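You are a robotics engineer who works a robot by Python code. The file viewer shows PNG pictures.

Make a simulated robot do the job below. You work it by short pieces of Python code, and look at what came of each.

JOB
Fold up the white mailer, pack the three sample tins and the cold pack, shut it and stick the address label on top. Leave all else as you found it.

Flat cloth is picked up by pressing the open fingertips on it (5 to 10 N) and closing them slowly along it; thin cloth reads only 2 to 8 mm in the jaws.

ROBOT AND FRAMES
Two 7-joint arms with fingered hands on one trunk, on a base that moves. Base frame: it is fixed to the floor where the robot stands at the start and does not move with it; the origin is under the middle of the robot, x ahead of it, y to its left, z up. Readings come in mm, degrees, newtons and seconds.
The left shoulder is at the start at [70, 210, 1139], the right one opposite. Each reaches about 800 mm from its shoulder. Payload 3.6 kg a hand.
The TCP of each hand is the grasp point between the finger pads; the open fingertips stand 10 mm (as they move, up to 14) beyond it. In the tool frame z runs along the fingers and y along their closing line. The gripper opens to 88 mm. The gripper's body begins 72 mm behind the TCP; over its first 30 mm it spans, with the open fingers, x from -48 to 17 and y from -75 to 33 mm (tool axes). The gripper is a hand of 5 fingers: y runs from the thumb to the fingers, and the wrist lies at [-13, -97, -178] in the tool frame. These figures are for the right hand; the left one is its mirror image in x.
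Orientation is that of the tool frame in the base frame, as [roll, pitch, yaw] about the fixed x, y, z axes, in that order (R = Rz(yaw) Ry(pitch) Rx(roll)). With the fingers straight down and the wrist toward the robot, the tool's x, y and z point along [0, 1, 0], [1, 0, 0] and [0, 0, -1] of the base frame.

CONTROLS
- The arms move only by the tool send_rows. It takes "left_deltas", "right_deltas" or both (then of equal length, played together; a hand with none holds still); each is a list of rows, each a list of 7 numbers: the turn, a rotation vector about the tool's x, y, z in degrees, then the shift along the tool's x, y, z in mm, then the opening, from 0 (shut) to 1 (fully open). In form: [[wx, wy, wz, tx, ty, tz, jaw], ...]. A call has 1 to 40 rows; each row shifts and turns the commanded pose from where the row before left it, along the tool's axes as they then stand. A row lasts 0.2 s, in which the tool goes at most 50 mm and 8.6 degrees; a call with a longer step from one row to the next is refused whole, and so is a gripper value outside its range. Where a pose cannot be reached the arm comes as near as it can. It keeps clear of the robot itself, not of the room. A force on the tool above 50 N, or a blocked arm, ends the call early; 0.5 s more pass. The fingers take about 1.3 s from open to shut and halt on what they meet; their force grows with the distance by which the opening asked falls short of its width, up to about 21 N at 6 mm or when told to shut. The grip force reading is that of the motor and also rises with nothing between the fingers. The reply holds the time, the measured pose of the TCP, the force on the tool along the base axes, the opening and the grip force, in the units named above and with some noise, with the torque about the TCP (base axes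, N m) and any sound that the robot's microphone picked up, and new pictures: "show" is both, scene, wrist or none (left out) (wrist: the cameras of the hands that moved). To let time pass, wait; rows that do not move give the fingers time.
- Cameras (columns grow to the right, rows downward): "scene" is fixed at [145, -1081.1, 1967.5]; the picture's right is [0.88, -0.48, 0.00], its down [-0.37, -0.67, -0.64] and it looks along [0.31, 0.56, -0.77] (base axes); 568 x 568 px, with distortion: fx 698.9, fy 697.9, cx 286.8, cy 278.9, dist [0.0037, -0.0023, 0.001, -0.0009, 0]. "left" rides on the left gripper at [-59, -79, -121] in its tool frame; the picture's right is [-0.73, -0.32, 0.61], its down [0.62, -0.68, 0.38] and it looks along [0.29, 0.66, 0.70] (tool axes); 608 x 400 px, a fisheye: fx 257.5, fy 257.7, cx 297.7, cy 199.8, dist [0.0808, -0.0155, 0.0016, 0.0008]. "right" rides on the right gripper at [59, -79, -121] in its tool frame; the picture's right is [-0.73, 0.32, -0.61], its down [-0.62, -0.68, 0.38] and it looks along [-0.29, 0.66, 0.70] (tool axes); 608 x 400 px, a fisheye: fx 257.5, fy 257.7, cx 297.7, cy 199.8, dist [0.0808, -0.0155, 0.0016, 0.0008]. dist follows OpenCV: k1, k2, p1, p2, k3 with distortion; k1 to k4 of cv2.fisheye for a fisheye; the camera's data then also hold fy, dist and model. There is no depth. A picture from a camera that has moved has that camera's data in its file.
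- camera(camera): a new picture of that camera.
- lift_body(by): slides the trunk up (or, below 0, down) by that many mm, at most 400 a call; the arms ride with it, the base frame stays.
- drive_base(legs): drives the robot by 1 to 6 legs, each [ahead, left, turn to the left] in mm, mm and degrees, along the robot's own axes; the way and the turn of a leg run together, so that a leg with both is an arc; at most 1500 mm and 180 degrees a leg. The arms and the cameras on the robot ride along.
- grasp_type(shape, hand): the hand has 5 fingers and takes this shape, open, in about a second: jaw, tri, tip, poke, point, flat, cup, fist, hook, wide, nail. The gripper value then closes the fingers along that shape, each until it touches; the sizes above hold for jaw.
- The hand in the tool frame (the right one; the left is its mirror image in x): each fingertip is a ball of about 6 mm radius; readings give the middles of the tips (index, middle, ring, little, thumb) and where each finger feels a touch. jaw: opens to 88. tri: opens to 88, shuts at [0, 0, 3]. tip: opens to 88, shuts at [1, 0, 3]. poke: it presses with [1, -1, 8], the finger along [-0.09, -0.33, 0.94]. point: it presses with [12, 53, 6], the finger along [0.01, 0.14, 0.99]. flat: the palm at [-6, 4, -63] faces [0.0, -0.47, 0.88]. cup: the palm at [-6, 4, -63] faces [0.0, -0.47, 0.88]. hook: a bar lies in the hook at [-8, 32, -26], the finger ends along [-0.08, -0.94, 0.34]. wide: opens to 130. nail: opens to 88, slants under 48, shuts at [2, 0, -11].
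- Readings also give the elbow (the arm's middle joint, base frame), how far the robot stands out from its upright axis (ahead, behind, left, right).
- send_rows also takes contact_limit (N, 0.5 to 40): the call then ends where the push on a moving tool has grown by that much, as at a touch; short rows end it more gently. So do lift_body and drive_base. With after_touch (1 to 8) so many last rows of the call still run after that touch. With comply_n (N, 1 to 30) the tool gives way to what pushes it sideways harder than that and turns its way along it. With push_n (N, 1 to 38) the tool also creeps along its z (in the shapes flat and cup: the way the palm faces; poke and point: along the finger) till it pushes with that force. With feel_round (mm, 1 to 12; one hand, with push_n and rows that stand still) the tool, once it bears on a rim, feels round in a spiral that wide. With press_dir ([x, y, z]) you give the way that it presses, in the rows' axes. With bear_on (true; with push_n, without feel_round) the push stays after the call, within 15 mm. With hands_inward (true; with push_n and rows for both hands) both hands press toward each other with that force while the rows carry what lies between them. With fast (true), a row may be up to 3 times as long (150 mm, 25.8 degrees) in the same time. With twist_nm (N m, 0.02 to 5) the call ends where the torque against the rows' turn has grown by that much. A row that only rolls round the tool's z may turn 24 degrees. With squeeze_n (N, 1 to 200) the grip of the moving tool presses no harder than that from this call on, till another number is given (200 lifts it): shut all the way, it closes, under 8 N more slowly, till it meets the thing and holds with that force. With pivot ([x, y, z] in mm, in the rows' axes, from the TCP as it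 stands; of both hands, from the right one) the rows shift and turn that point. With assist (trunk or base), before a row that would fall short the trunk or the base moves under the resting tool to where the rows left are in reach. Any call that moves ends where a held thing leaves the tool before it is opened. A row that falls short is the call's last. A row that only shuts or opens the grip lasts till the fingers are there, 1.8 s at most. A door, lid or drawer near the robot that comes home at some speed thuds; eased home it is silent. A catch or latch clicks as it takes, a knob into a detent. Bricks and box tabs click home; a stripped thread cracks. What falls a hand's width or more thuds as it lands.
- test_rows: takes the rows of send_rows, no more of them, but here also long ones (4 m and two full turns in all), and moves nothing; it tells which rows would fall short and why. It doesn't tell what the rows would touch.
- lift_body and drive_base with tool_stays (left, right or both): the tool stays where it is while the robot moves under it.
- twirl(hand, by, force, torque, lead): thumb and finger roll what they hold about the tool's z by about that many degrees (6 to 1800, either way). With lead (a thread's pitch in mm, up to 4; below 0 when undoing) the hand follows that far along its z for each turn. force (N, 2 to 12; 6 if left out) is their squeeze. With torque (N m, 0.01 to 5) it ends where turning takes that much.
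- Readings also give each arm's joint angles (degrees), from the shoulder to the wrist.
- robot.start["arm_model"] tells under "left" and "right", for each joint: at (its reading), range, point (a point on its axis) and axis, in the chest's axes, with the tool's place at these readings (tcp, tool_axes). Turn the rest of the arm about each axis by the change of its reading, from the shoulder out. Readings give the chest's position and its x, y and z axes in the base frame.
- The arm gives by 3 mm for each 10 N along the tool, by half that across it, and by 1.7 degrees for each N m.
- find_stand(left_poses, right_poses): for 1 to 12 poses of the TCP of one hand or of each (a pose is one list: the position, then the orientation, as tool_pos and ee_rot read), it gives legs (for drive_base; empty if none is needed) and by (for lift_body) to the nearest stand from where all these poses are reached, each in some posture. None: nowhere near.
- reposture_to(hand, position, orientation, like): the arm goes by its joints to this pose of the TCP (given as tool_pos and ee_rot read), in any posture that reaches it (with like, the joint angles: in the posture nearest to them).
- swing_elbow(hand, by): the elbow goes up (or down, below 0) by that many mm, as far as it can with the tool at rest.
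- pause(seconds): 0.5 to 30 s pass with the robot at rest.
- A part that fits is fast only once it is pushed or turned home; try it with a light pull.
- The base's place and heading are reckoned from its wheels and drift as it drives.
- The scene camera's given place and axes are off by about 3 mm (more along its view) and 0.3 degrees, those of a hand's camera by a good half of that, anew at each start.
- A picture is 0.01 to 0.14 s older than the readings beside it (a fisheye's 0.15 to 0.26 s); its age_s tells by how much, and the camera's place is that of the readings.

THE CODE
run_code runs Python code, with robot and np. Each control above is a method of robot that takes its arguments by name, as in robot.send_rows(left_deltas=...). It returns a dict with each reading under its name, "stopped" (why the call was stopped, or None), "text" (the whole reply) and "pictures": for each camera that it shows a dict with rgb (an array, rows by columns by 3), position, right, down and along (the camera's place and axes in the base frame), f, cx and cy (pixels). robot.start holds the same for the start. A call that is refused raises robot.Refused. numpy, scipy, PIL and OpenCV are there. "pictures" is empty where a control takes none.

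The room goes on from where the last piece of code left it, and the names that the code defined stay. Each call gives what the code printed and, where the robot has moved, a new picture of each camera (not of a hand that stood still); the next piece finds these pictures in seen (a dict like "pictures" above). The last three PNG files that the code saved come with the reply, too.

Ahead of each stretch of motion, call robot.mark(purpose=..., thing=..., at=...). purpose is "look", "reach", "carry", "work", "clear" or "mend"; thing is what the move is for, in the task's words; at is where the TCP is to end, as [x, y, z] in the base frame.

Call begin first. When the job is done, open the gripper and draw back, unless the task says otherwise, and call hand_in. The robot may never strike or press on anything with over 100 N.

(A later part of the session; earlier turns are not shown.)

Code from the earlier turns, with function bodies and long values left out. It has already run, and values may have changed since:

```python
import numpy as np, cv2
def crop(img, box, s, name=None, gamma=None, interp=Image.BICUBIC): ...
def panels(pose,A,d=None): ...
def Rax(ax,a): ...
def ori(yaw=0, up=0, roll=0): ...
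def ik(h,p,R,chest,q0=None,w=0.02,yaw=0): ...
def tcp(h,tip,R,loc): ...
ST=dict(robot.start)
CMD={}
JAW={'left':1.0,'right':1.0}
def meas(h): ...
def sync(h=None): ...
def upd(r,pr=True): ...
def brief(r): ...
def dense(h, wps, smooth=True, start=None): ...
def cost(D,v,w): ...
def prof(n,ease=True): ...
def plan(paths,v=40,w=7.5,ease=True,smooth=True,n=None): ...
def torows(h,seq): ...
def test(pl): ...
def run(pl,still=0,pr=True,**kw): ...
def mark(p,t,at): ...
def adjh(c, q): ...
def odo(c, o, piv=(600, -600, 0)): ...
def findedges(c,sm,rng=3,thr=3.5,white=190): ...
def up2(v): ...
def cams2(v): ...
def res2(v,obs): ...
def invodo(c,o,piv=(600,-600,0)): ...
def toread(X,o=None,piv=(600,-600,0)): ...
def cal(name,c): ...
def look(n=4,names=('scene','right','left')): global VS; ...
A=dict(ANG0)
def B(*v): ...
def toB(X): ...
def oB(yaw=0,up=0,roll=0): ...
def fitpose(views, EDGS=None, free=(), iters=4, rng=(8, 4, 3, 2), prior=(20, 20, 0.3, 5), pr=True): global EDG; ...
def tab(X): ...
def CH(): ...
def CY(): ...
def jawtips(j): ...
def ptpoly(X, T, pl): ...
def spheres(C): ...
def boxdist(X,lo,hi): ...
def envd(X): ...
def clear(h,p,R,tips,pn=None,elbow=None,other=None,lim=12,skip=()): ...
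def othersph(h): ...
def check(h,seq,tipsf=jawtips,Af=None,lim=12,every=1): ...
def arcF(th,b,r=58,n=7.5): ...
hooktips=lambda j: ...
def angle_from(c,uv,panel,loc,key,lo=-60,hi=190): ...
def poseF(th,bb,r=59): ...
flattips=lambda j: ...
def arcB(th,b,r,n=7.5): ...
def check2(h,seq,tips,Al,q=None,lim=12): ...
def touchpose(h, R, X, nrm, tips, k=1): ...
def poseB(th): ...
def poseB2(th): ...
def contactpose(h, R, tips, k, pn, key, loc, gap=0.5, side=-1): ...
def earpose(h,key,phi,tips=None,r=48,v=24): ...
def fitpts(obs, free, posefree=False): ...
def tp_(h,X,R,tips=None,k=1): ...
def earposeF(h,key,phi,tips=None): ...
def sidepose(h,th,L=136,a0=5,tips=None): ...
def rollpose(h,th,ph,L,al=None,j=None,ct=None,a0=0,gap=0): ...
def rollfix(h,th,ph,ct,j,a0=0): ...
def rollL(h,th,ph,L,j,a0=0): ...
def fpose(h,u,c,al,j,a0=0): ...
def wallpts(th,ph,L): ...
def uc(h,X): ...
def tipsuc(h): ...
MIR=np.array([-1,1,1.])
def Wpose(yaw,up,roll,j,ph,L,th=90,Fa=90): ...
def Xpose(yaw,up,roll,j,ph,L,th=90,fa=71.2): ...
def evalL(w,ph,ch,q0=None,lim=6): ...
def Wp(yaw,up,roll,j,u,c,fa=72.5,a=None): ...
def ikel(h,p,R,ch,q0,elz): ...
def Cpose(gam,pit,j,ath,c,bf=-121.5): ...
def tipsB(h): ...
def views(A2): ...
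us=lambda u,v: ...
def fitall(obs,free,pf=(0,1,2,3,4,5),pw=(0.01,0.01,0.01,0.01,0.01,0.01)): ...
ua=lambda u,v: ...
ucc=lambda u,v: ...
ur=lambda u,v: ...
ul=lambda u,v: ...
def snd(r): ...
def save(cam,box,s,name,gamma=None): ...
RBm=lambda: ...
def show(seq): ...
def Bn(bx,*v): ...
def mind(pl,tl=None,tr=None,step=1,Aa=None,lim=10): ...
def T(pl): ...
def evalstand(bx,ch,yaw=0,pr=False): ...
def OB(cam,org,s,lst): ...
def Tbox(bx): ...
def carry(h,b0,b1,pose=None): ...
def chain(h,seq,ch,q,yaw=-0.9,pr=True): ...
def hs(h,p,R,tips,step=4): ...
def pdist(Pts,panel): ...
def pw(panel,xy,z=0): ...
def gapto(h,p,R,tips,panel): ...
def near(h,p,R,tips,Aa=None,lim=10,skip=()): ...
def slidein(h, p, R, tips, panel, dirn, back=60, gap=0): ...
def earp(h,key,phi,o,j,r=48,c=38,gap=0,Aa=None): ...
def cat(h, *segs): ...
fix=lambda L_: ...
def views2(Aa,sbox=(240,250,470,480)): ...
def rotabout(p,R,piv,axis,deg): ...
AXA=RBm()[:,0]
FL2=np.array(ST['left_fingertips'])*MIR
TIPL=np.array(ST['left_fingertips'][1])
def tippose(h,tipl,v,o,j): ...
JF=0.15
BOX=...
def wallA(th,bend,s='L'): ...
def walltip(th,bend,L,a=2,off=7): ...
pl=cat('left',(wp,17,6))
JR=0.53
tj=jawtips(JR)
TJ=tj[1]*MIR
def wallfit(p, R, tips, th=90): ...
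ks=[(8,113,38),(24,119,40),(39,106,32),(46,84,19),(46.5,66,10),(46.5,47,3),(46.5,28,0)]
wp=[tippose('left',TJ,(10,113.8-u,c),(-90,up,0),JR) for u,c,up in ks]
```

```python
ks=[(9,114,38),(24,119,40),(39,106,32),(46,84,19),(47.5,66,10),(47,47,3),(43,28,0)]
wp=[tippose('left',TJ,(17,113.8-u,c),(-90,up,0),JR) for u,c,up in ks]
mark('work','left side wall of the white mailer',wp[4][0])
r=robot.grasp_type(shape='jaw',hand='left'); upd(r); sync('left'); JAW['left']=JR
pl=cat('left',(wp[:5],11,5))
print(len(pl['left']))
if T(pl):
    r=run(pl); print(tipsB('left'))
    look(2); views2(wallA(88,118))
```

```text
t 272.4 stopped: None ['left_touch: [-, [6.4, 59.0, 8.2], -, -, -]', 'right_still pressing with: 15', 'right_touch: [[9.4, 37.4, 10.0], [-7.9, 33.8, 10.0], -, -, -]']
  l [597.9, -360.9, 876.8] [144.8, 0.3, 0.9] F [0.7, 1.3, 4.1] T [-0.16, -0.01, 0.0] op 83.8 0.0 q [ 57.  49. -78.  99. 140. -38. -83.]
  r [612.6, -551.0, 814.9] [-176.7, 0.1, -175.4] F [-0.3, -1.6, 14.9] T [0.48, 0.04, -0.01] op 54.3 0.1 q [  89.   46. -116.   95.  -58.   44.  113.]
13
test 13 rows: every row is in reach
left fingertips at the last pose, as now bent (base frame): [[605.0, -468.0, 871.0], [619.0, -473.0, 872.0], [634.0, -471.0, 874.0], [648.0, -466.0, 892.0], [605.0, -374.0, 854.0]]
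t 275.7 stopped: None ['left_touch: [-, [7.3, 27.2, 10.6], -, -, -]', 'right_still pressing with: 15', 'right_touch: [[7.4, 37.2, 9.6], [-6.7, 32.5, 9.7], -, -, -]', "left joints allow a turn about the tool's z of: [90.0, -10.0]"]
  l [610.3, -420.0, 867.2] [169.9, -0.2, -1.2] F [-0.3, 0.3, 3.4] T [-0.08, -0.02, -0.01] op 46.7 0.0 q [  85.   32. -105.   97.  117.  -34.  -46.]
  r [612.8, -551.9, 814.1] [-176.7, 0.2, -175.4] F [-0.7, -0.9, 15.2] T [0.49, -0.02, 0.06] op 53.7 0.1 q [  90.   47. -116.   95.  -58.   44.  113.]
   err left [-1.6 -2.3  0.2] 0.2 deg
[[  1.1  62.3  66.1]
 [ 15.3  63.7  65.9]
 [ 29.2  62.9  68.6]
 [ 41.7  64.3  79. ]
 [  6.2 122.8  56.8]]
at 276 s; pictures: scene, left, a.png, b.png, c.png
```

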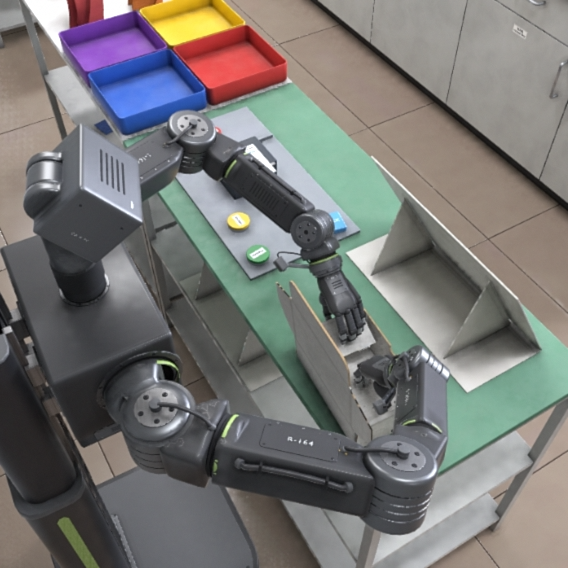

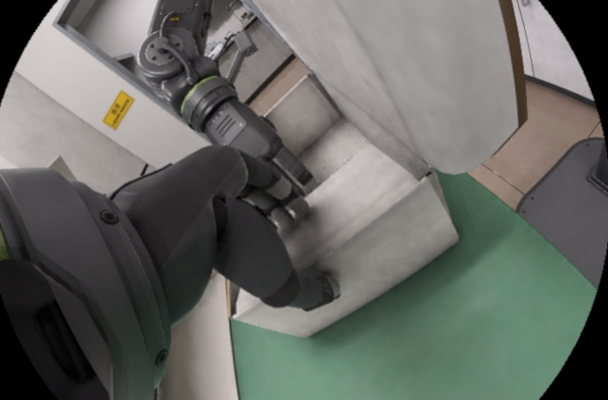

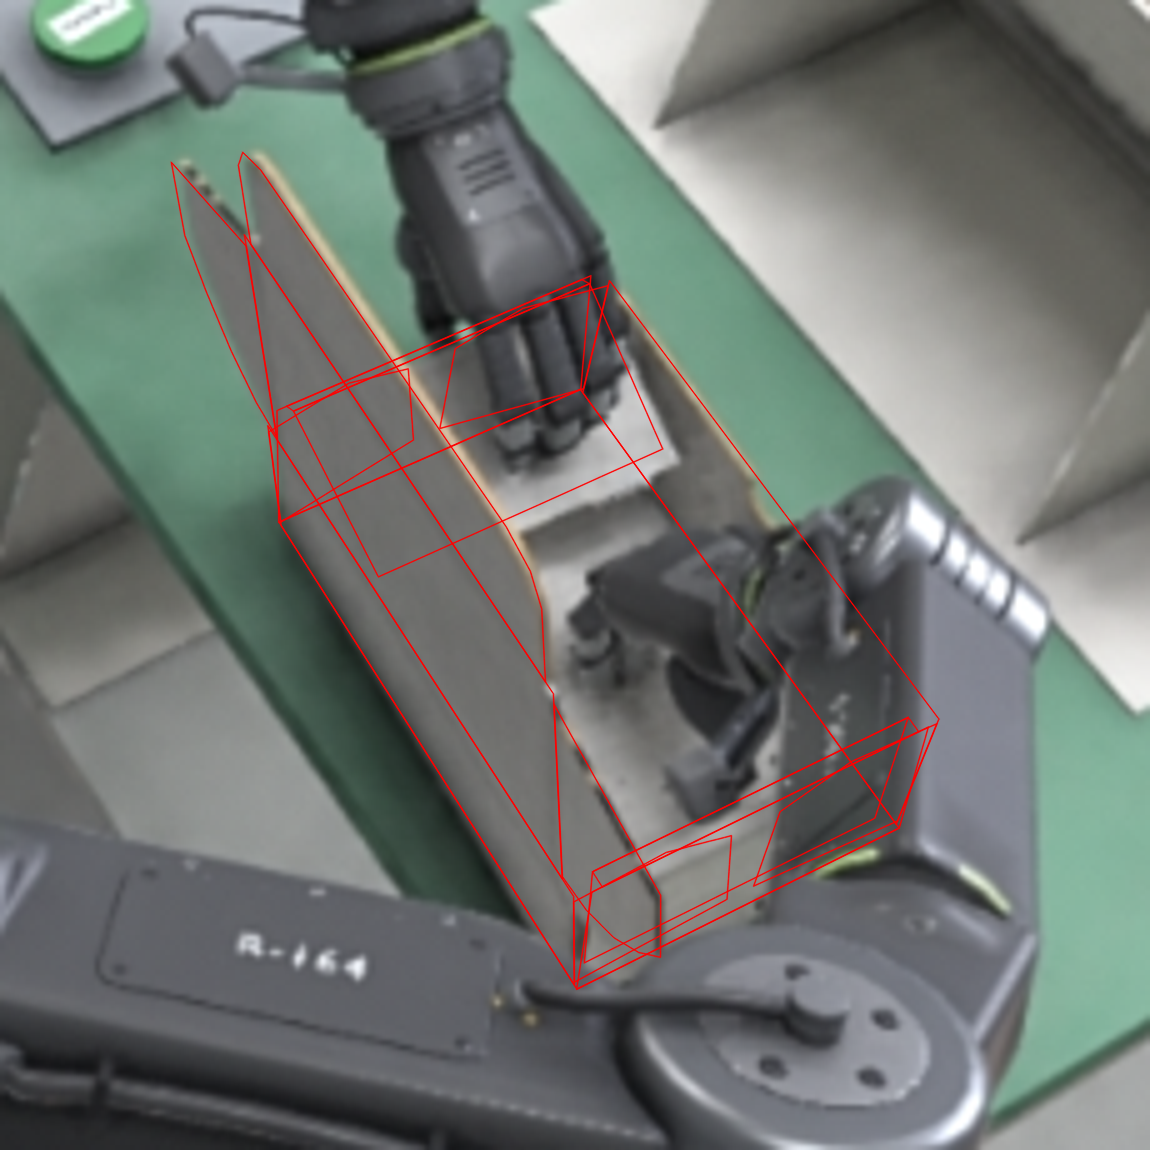

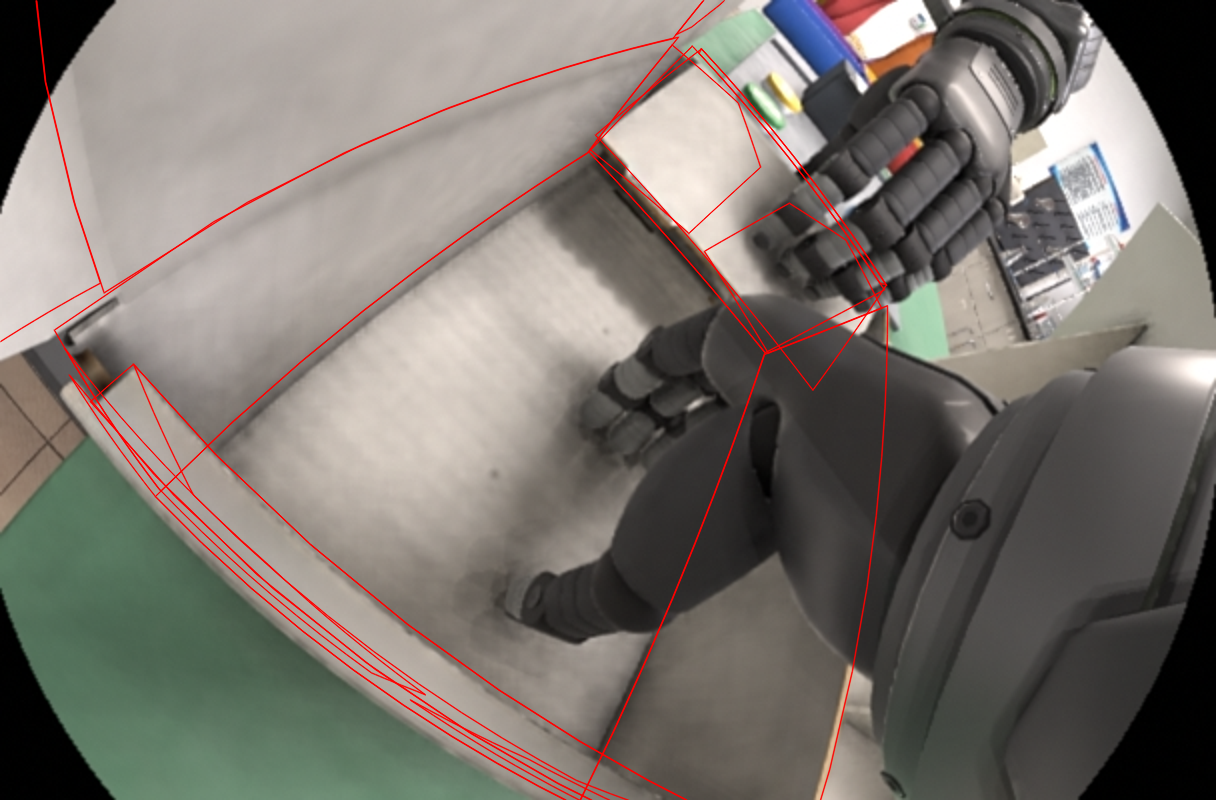

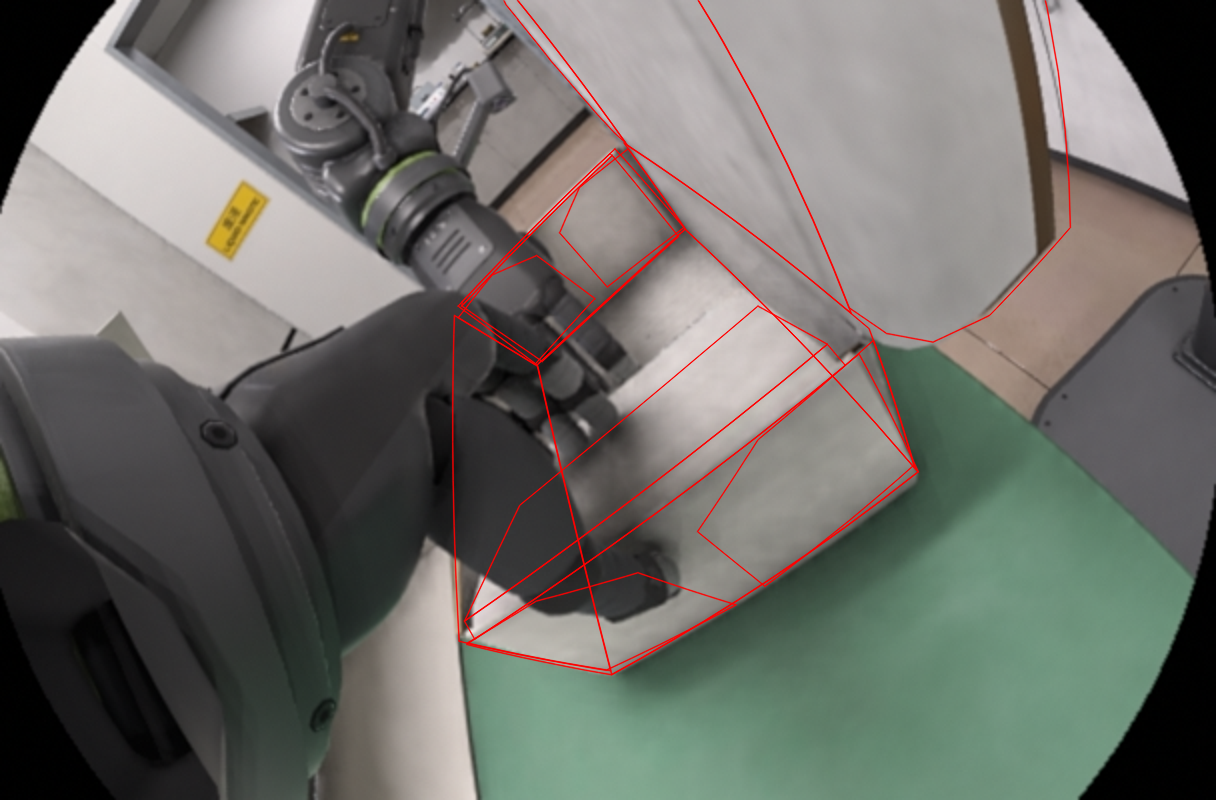

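```python
pl=cat('left',(wp[5:],6,3))
print(len(pl['left']))
if T(pl):
    mark('work','left side wall of the white mailer',wp[-1][0])
    r=run(pl,contact_limit=12); print(tipsB('left')); print(snd(r))
    look(2); views2(wallA(90,148))
```

```text
7
test 7 rows: every row is in reach
left fingertips at the last pose, as now bent (base frame): [[606.0, -443.0, 828.0], [620.0, -442.0, 828.0], [634.0, -444.0, 831.0], [647.0, -445.0, 841.0], [612.0, -382.0, 830.0]]
t 277.8 stopped: None ['left_touch: [[-5.1, 25.8, 6.5], [9.8, 26.1, 6.3], -, -, -]', 'right_still pressing with: 15', 'right_touch: [-, [-7.3, 33.2, 10.4], -, -, -]', "left joints allow a turn about the tool's z of: [80.0, -10.0]"]
  l [611.3, -415.3, 831.7] [180.0, -0.3, -1.3] F [0.2, -0.5, 1.4] T [-0.03, 0.01, 0.03] op 46.8 0.1 q [  89.   26. -113.   94.  111.  -34.  -38.]
  r [613.0, -552.1, 814.1] [-176.7, 0.2, -175.5] F [-0.9, -1.5, 14.2] T [0.52, -0.03, 0.01] op 53.8 0.0 q [  90.   47. -116.   96.  -58.   44.  113.]
   err left [-0.6 -2.1 -2.4] 0.4 deg
[[  1.9  67.1  25.2]
 [ 16.5  68.   24. ]
 [ 30.1  67.2  27.8]
 [ 42.6  66.7  38.3]
 [  7.1 128.3  26.6]]
[]
None
at 278 s; pictures: scene, left, a.png, b.png, c.png
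```

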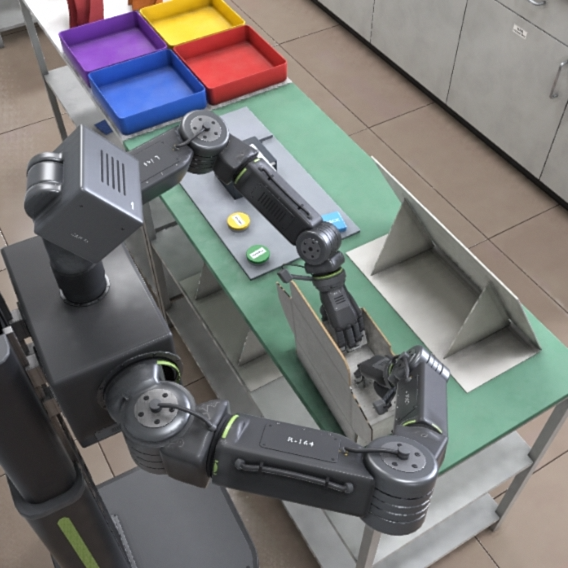

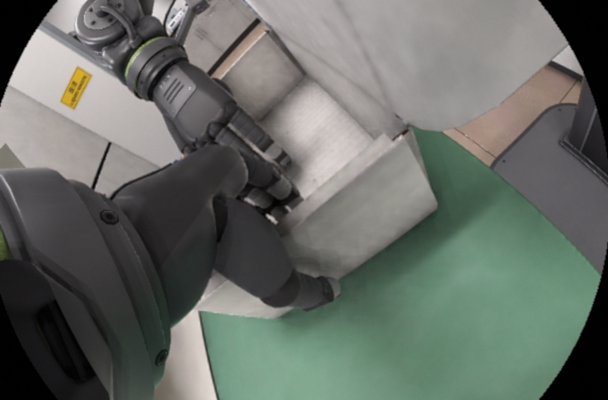

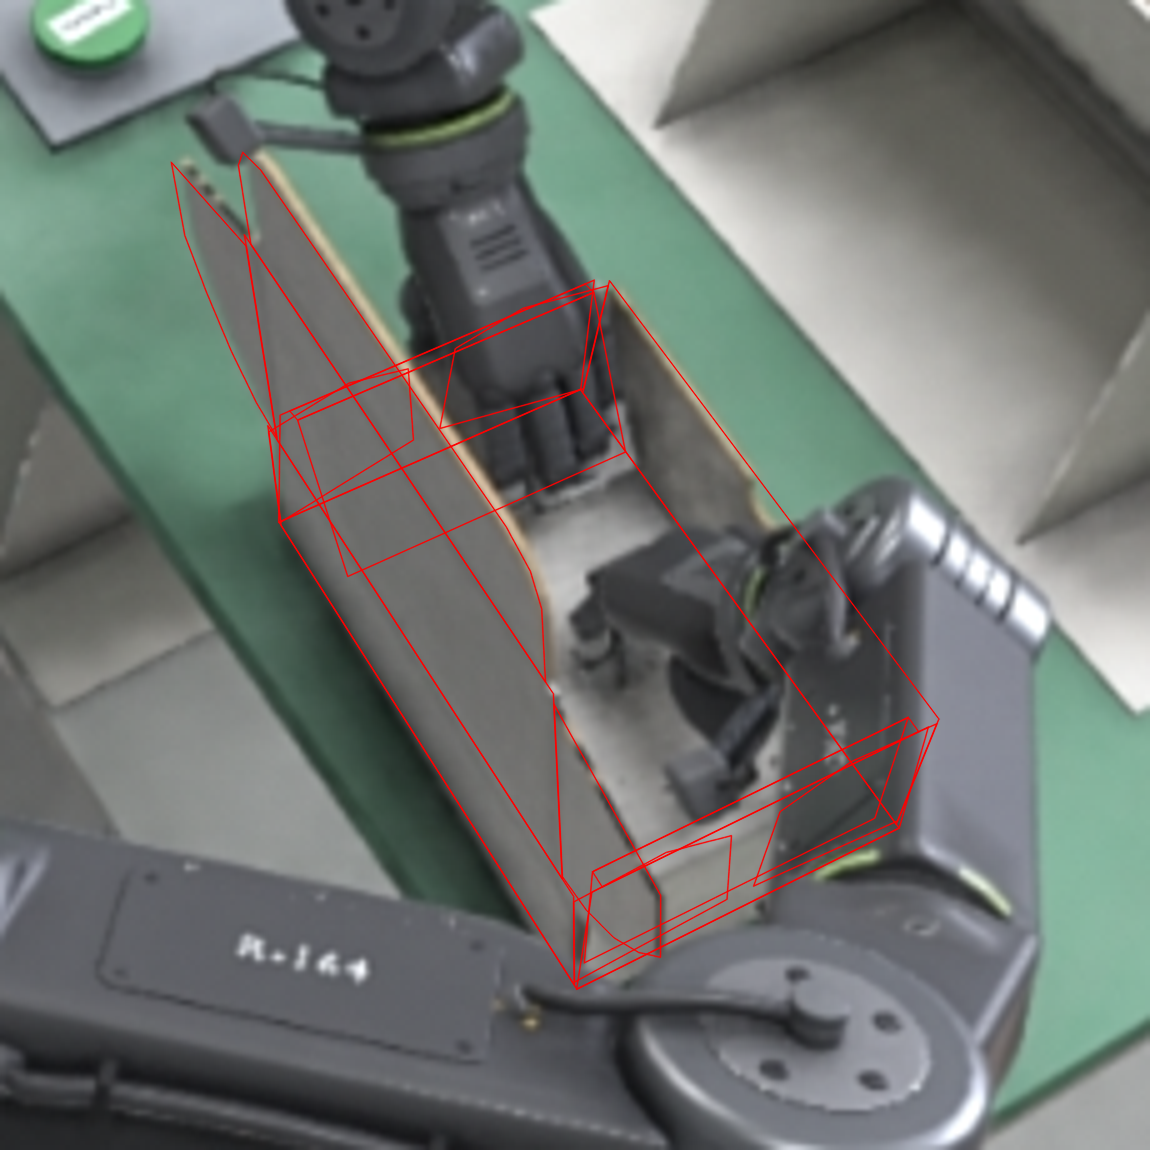

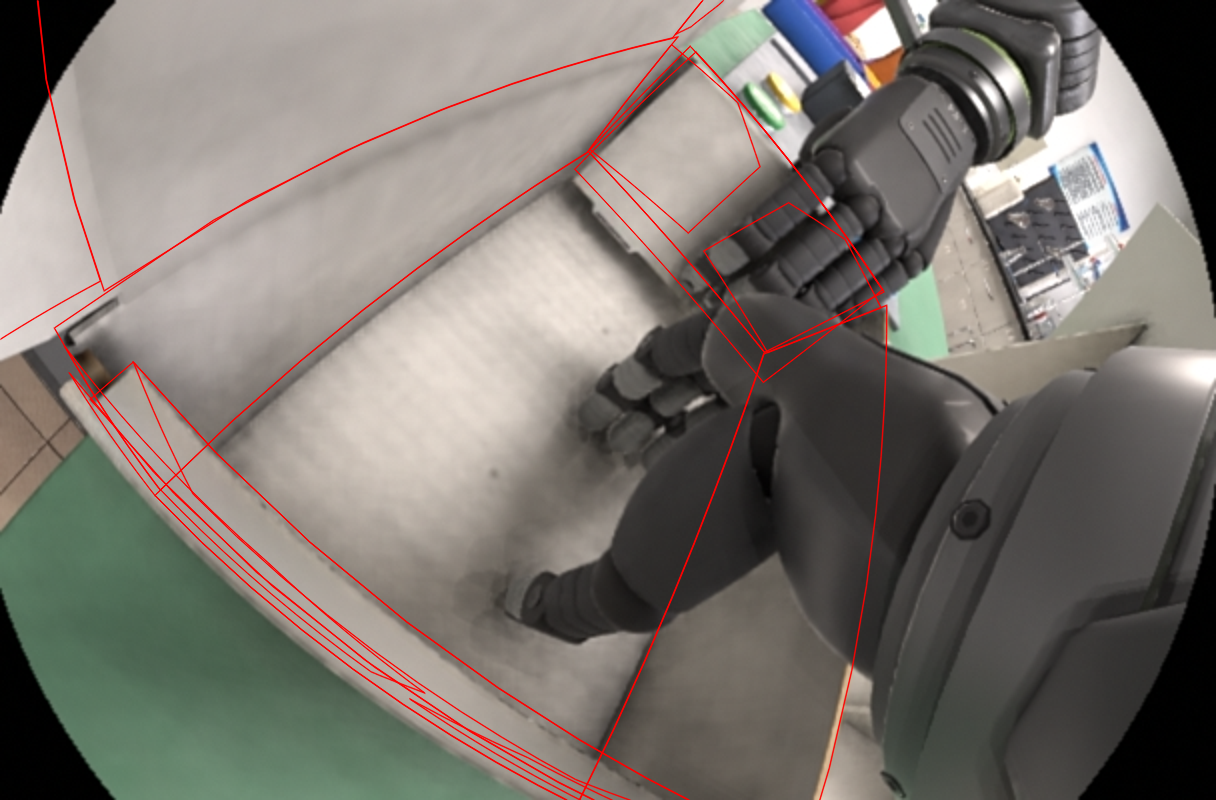

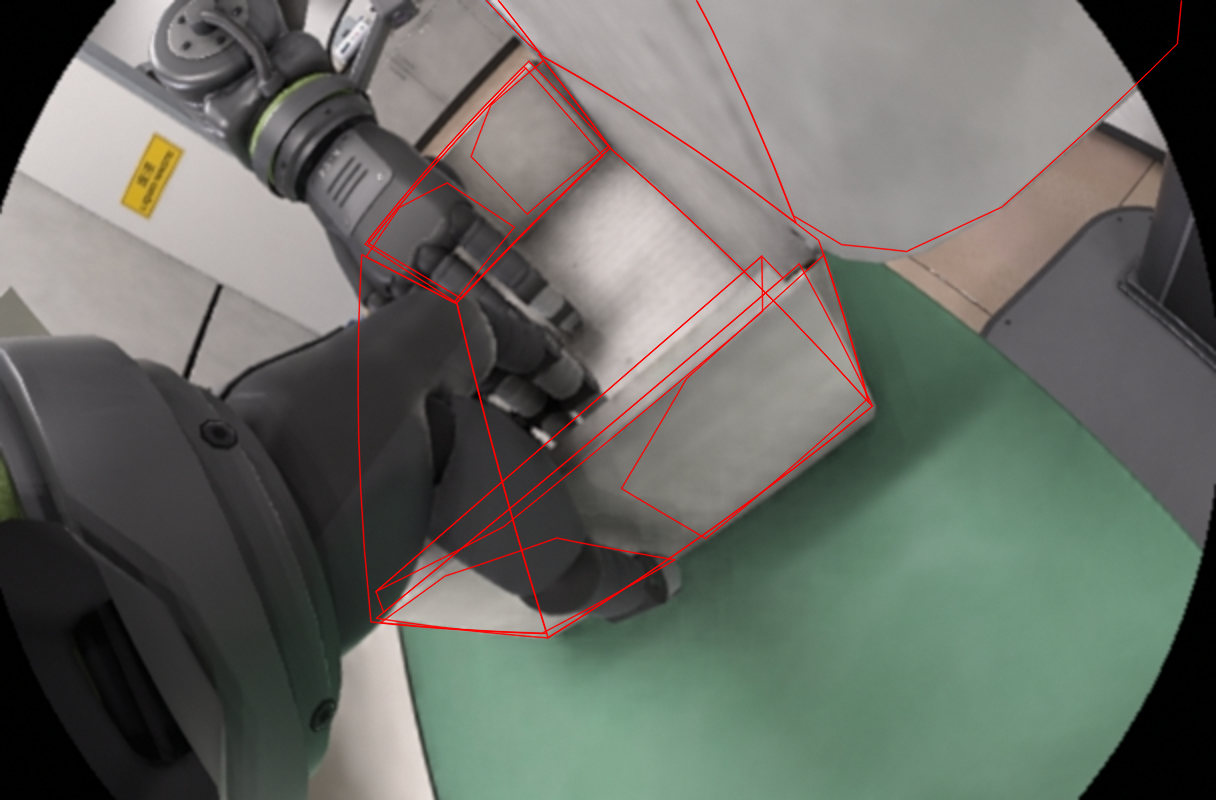

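```python
sync('left'); p,R=CMD['left']; bdir=RBm()[:,1]
rows=[(p+bdir*d,R,0.0) for d in (2,4.5,7,8.5)]
mark('work','left side wall of the white mailer',rows[-1][0])
r=run({'left':rows},still=4); print(snd(r)); print(tipsB('left'))
look(2); views2(wallA(90,180))
```

```text
t 280.1 stopped: None ['left_mean force: [0.24, -0.36, 0.16]', 'left_touch: [[-3.9, 18.1, 4.3], [9.2, 18.8, 2.5], -, -, [-0.5, -5.1, -0.3]]', 'right_mean force: [-1.44, -0.75, 14.44]', 'right_still pressing with: 15', 'right_touch: [[8.1, 36.0, 10.8], [-6.9, 31.0, 10.7], -, -, -]', "left joints allow a turn about the tool's z of: [80.0, -10.0]"]
  l [611.7, -402.5, 830.0] [-179.9, -0.3, -1.2] F [-0.1, 6.0, 0.4] T [-0.06, 0.0, 0.03] op 28.8 20.6 q [  89.   28. -112.   95.  111.  -35.  -39.]
  r [613.2, -550.8, 815.4] [-176.6, 0.2, -175.4] F [-1.7, -2.3, 14.5] T [0.44, -0.01, 0.05] op 51.8 0.0 q [  90.   47. -116.   96.  -58.   44.  113.]
   err left [ 0.2  4.3 -1.7] 0.1 deg
[]
None
[[  2.2  88.8  23.2]
 [ 17.   88.4  24.1]
 [ 30.6  85.4  28.3]
 [ 43.3  84.6  36.8]
 [  5.8 119.7  26.5]]
at 280 s; pictures: scene, left, a.png, b.png, c.png
```

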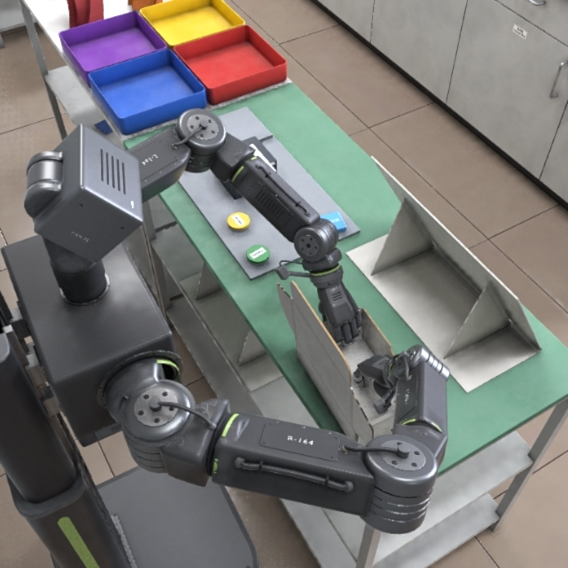

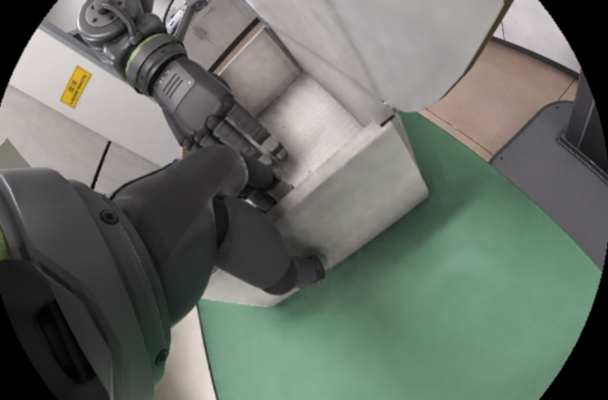

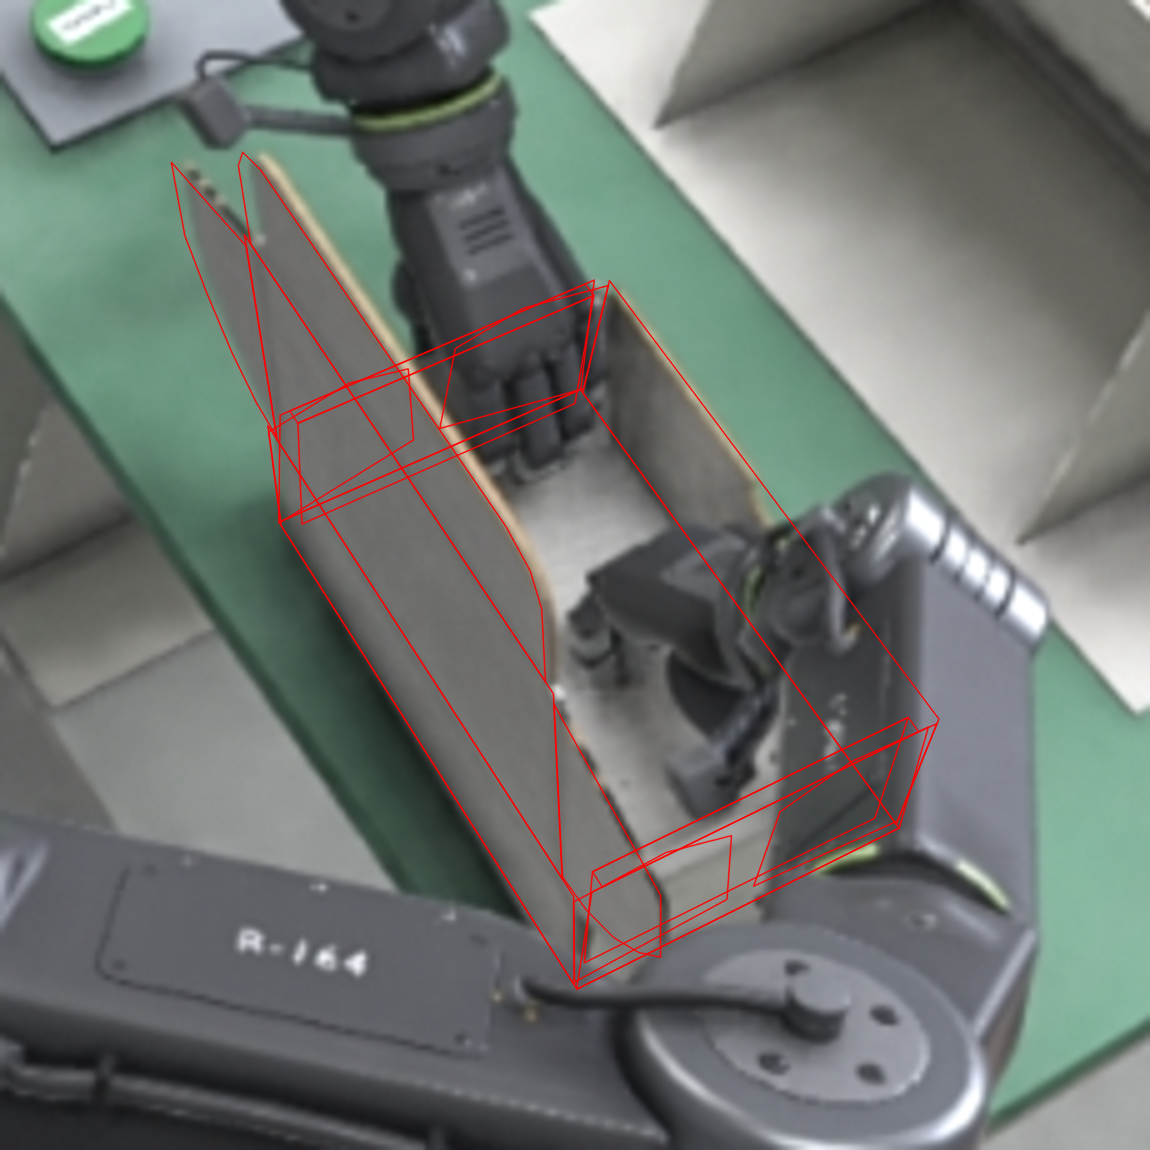

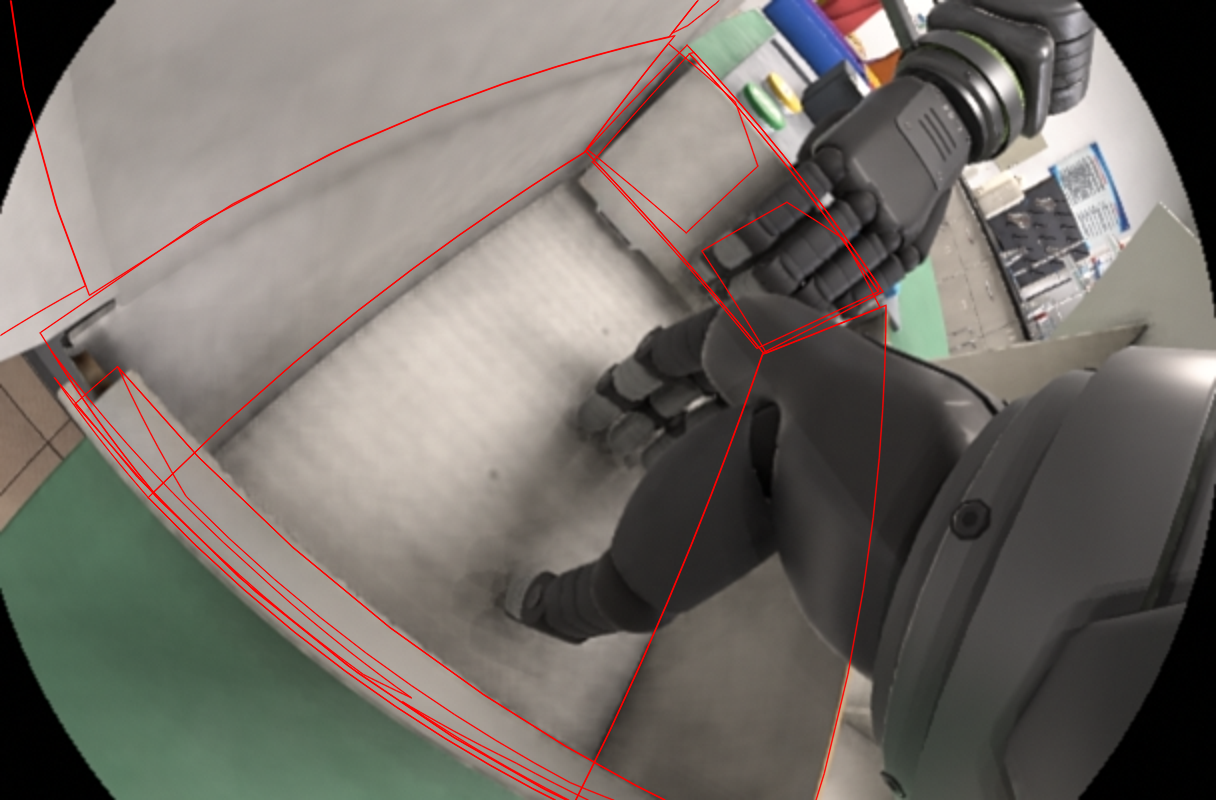

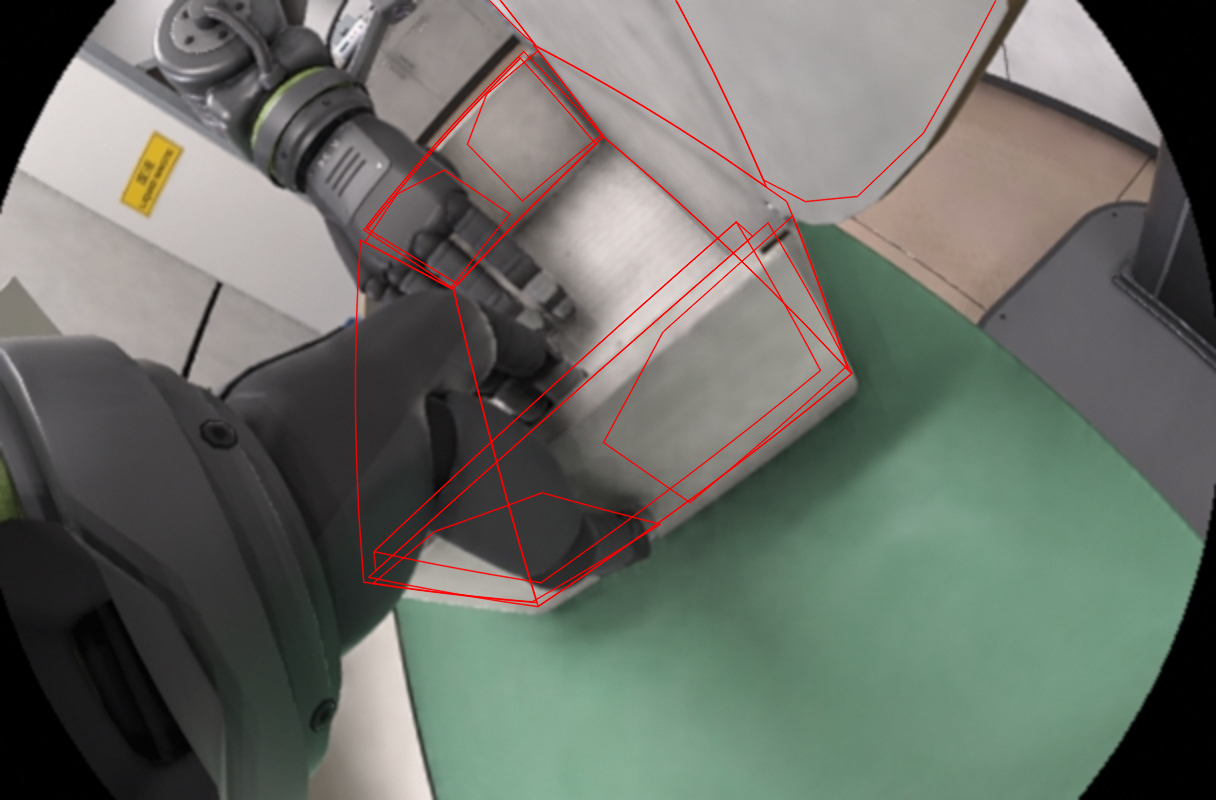

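```python
look(4)
crop(VS['right']['rgb'],(270,10,400,170),7,'a.png',gamma=0.8)
crop(VS['left']['rgb'],(260,80,450,290),5,'b.png',gamma=0.8)
r=robot.camera(camera='left'); 
print(ST['text'][:900])
```

```text
time_s: 280.1
left_tool_pos: [611.7, -402.5, 830.0]
left_ee_rot: [-179.9, -0.3, -1.2]
left_force: [-0.1, 6.0, 0.4]
left_mean force: [0.24, -0.36, 0.16]
left_torque: [-0.06, 0.0, 0.03]
left_opening: 28.8
left_finger_force: 20.6
left_shape: jaw
left_fingertips: [[-5.1, 21.7, 3.2], [9.7, 22.0, 2.4], [23.4, 25.0, -1.7], [36.1, 25.8, -10.2], [-1.5, -9.2, 0.0]]
left_touch: [[-3.9, 18.1, 4.3], [9.2, 18.8, 2.5], -, -, [-0.5, -5.1, -0.3]]
left_joint angles: [88.7, 27.8, -112.5, 94.6, 110.8, -34.8, -39.2]
left_elbow: [494.9, -69.8, 1123.5]
right_tool_pos: [613.2, -550.8, 815.4]
right_ee_rot: [-176.6, 0.2, -175.4]
right_force: [-1.7, -2.3, 14.5]
right_mean force: [-1.44, -0.75, 14.44]
right_still pressing with: 15
right_torque: [0.44, -0.01, 0.05]
right_opening: 51.8
right_finger_force: 0.0
right_shape: jaw
right_fingertips: [[5.4, 32.1, 3.0], [-9.7, 31.5, 2.4], [-22.6, 32.5, -0.4], [-35.5, 35.0, -
at 280 s; pictures: a.png, b.png
```

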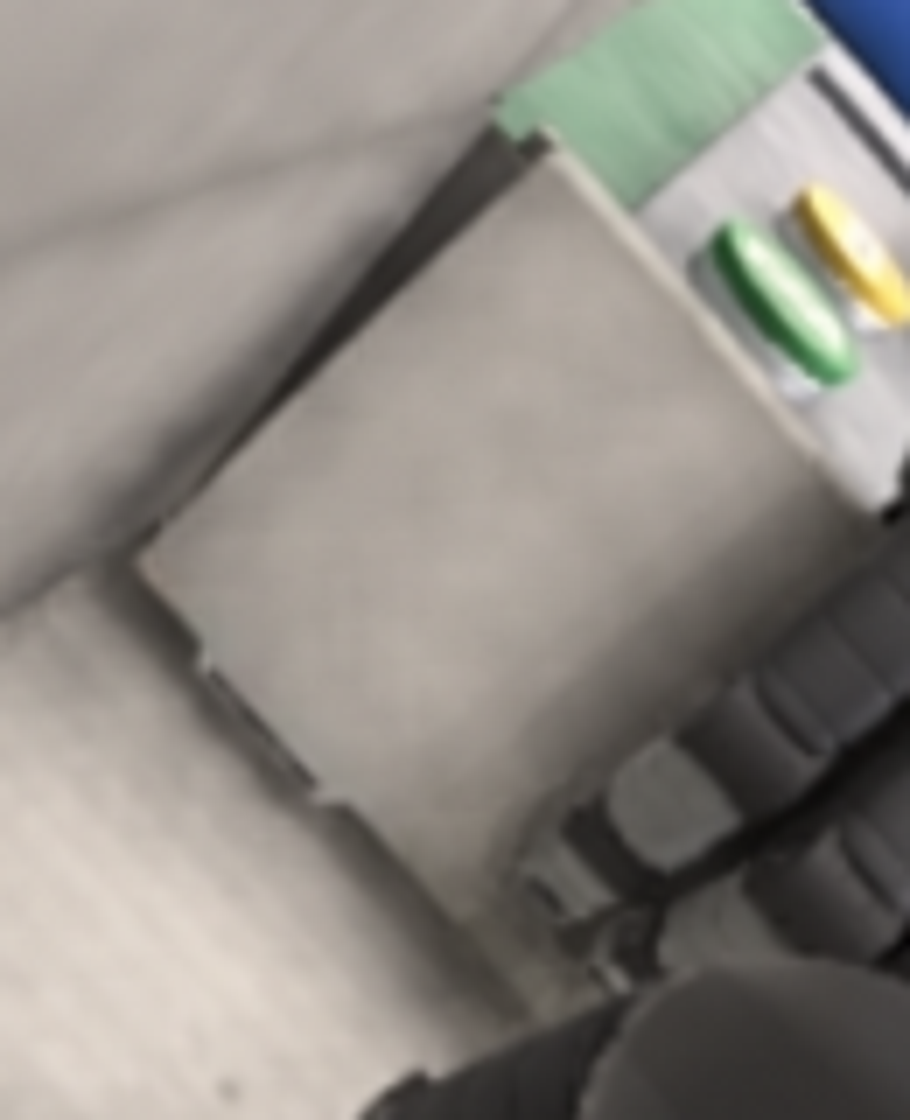

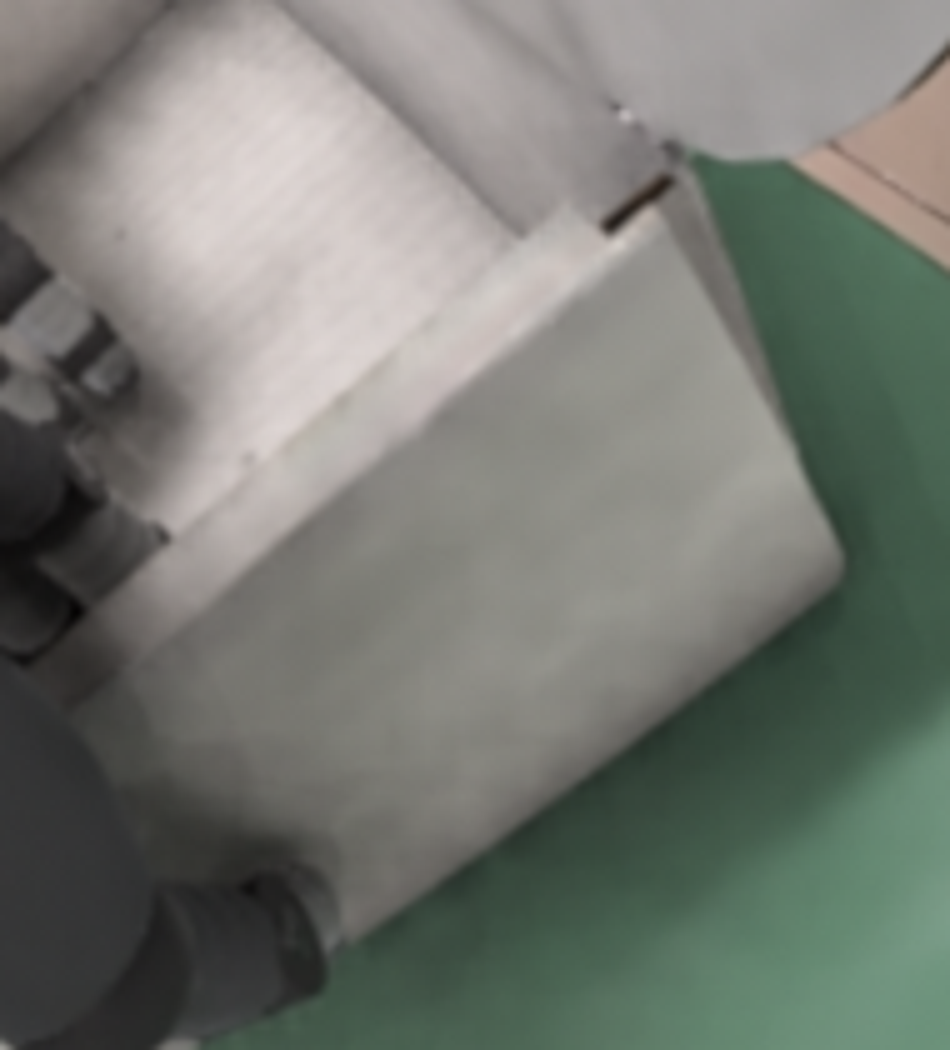

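```python
sync('left'); JAW['left']=0.0
p,R=CMD['left']; thumb=p+R@np.array(ST['left_fingertips'][4])
rows=[rotabout(p,R,thumb,AXA,-d)+(0.0,) for d in (1.5,3.5,5.5,7.5,8.5)]
print(toB(rows[-1][0]+rows[-1][1]@np.array(ST['left_fingertips'][1])), tipsB('left')[1])
mark('work','left side wall of the white mailer',rows[-1][0])
r=run({'left':rows},still=3); print(snd(r)); print(tipsB('left'))
look(2)
crop(VS['right']['rgb'],(270,10,400,170),7,'a.png',gamma=0.8)
crop(VS['left']['rgb'],(260,80,450,290),5,'b.png',gamma=0.8)
```

```text
[17.  88.4 28.8] [17.  88.4 24.1]
t 281.8 stopped: None ['left_mean force: [0.76, 9.11, -2.58]', 'left_touch: [[-4.8, 10.5, 2.0], [9.6, 11.5, 1.2], [23.1, 12.0, -0.8], -, [-0.1, -2.2, 0.5]]', 'right_mean force: [-0.55, -5.14, 15.59]', 'right_still pressing with: 15', 'right_touch: [[8.3, 34.9, 9.6], [-6.6, 32.7, 9.8], -, -, -]', "left joints allow a turn about the tool's z of: [100.0, -10.0]"]
  l [612.4, -402.3, 830.3] [172.1, -0.1, -1.1] F [0.6, 9.3, -1.6] T [0.02, -0.03, 0.0] op 19.0 20.7 q [  82.   33. -106.   95.  115.  -33.  -49.]
  r [614.0, -552.7, 815.7] [-176.6, 0.2, -175.5] F [0.7, -6.5, 15.4] T [0.47, 0.05, 0.04] op 53.1 0.0 q [  90.   47. -116.   96.  -58.   44.  113.]
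   err left [ 0.7  0.1 -1.1] 0.5 deg
[]
None
[[  3.   95.3  26.6]
 [ 17.2  94.4  28.3]
 [ 30.9  95.   28.8]
 [ 44.1  86.5  40.5]
 [  7.5 116.3  25.5]]
at 282 s; pictures: scene, left, a.png, b.png
```

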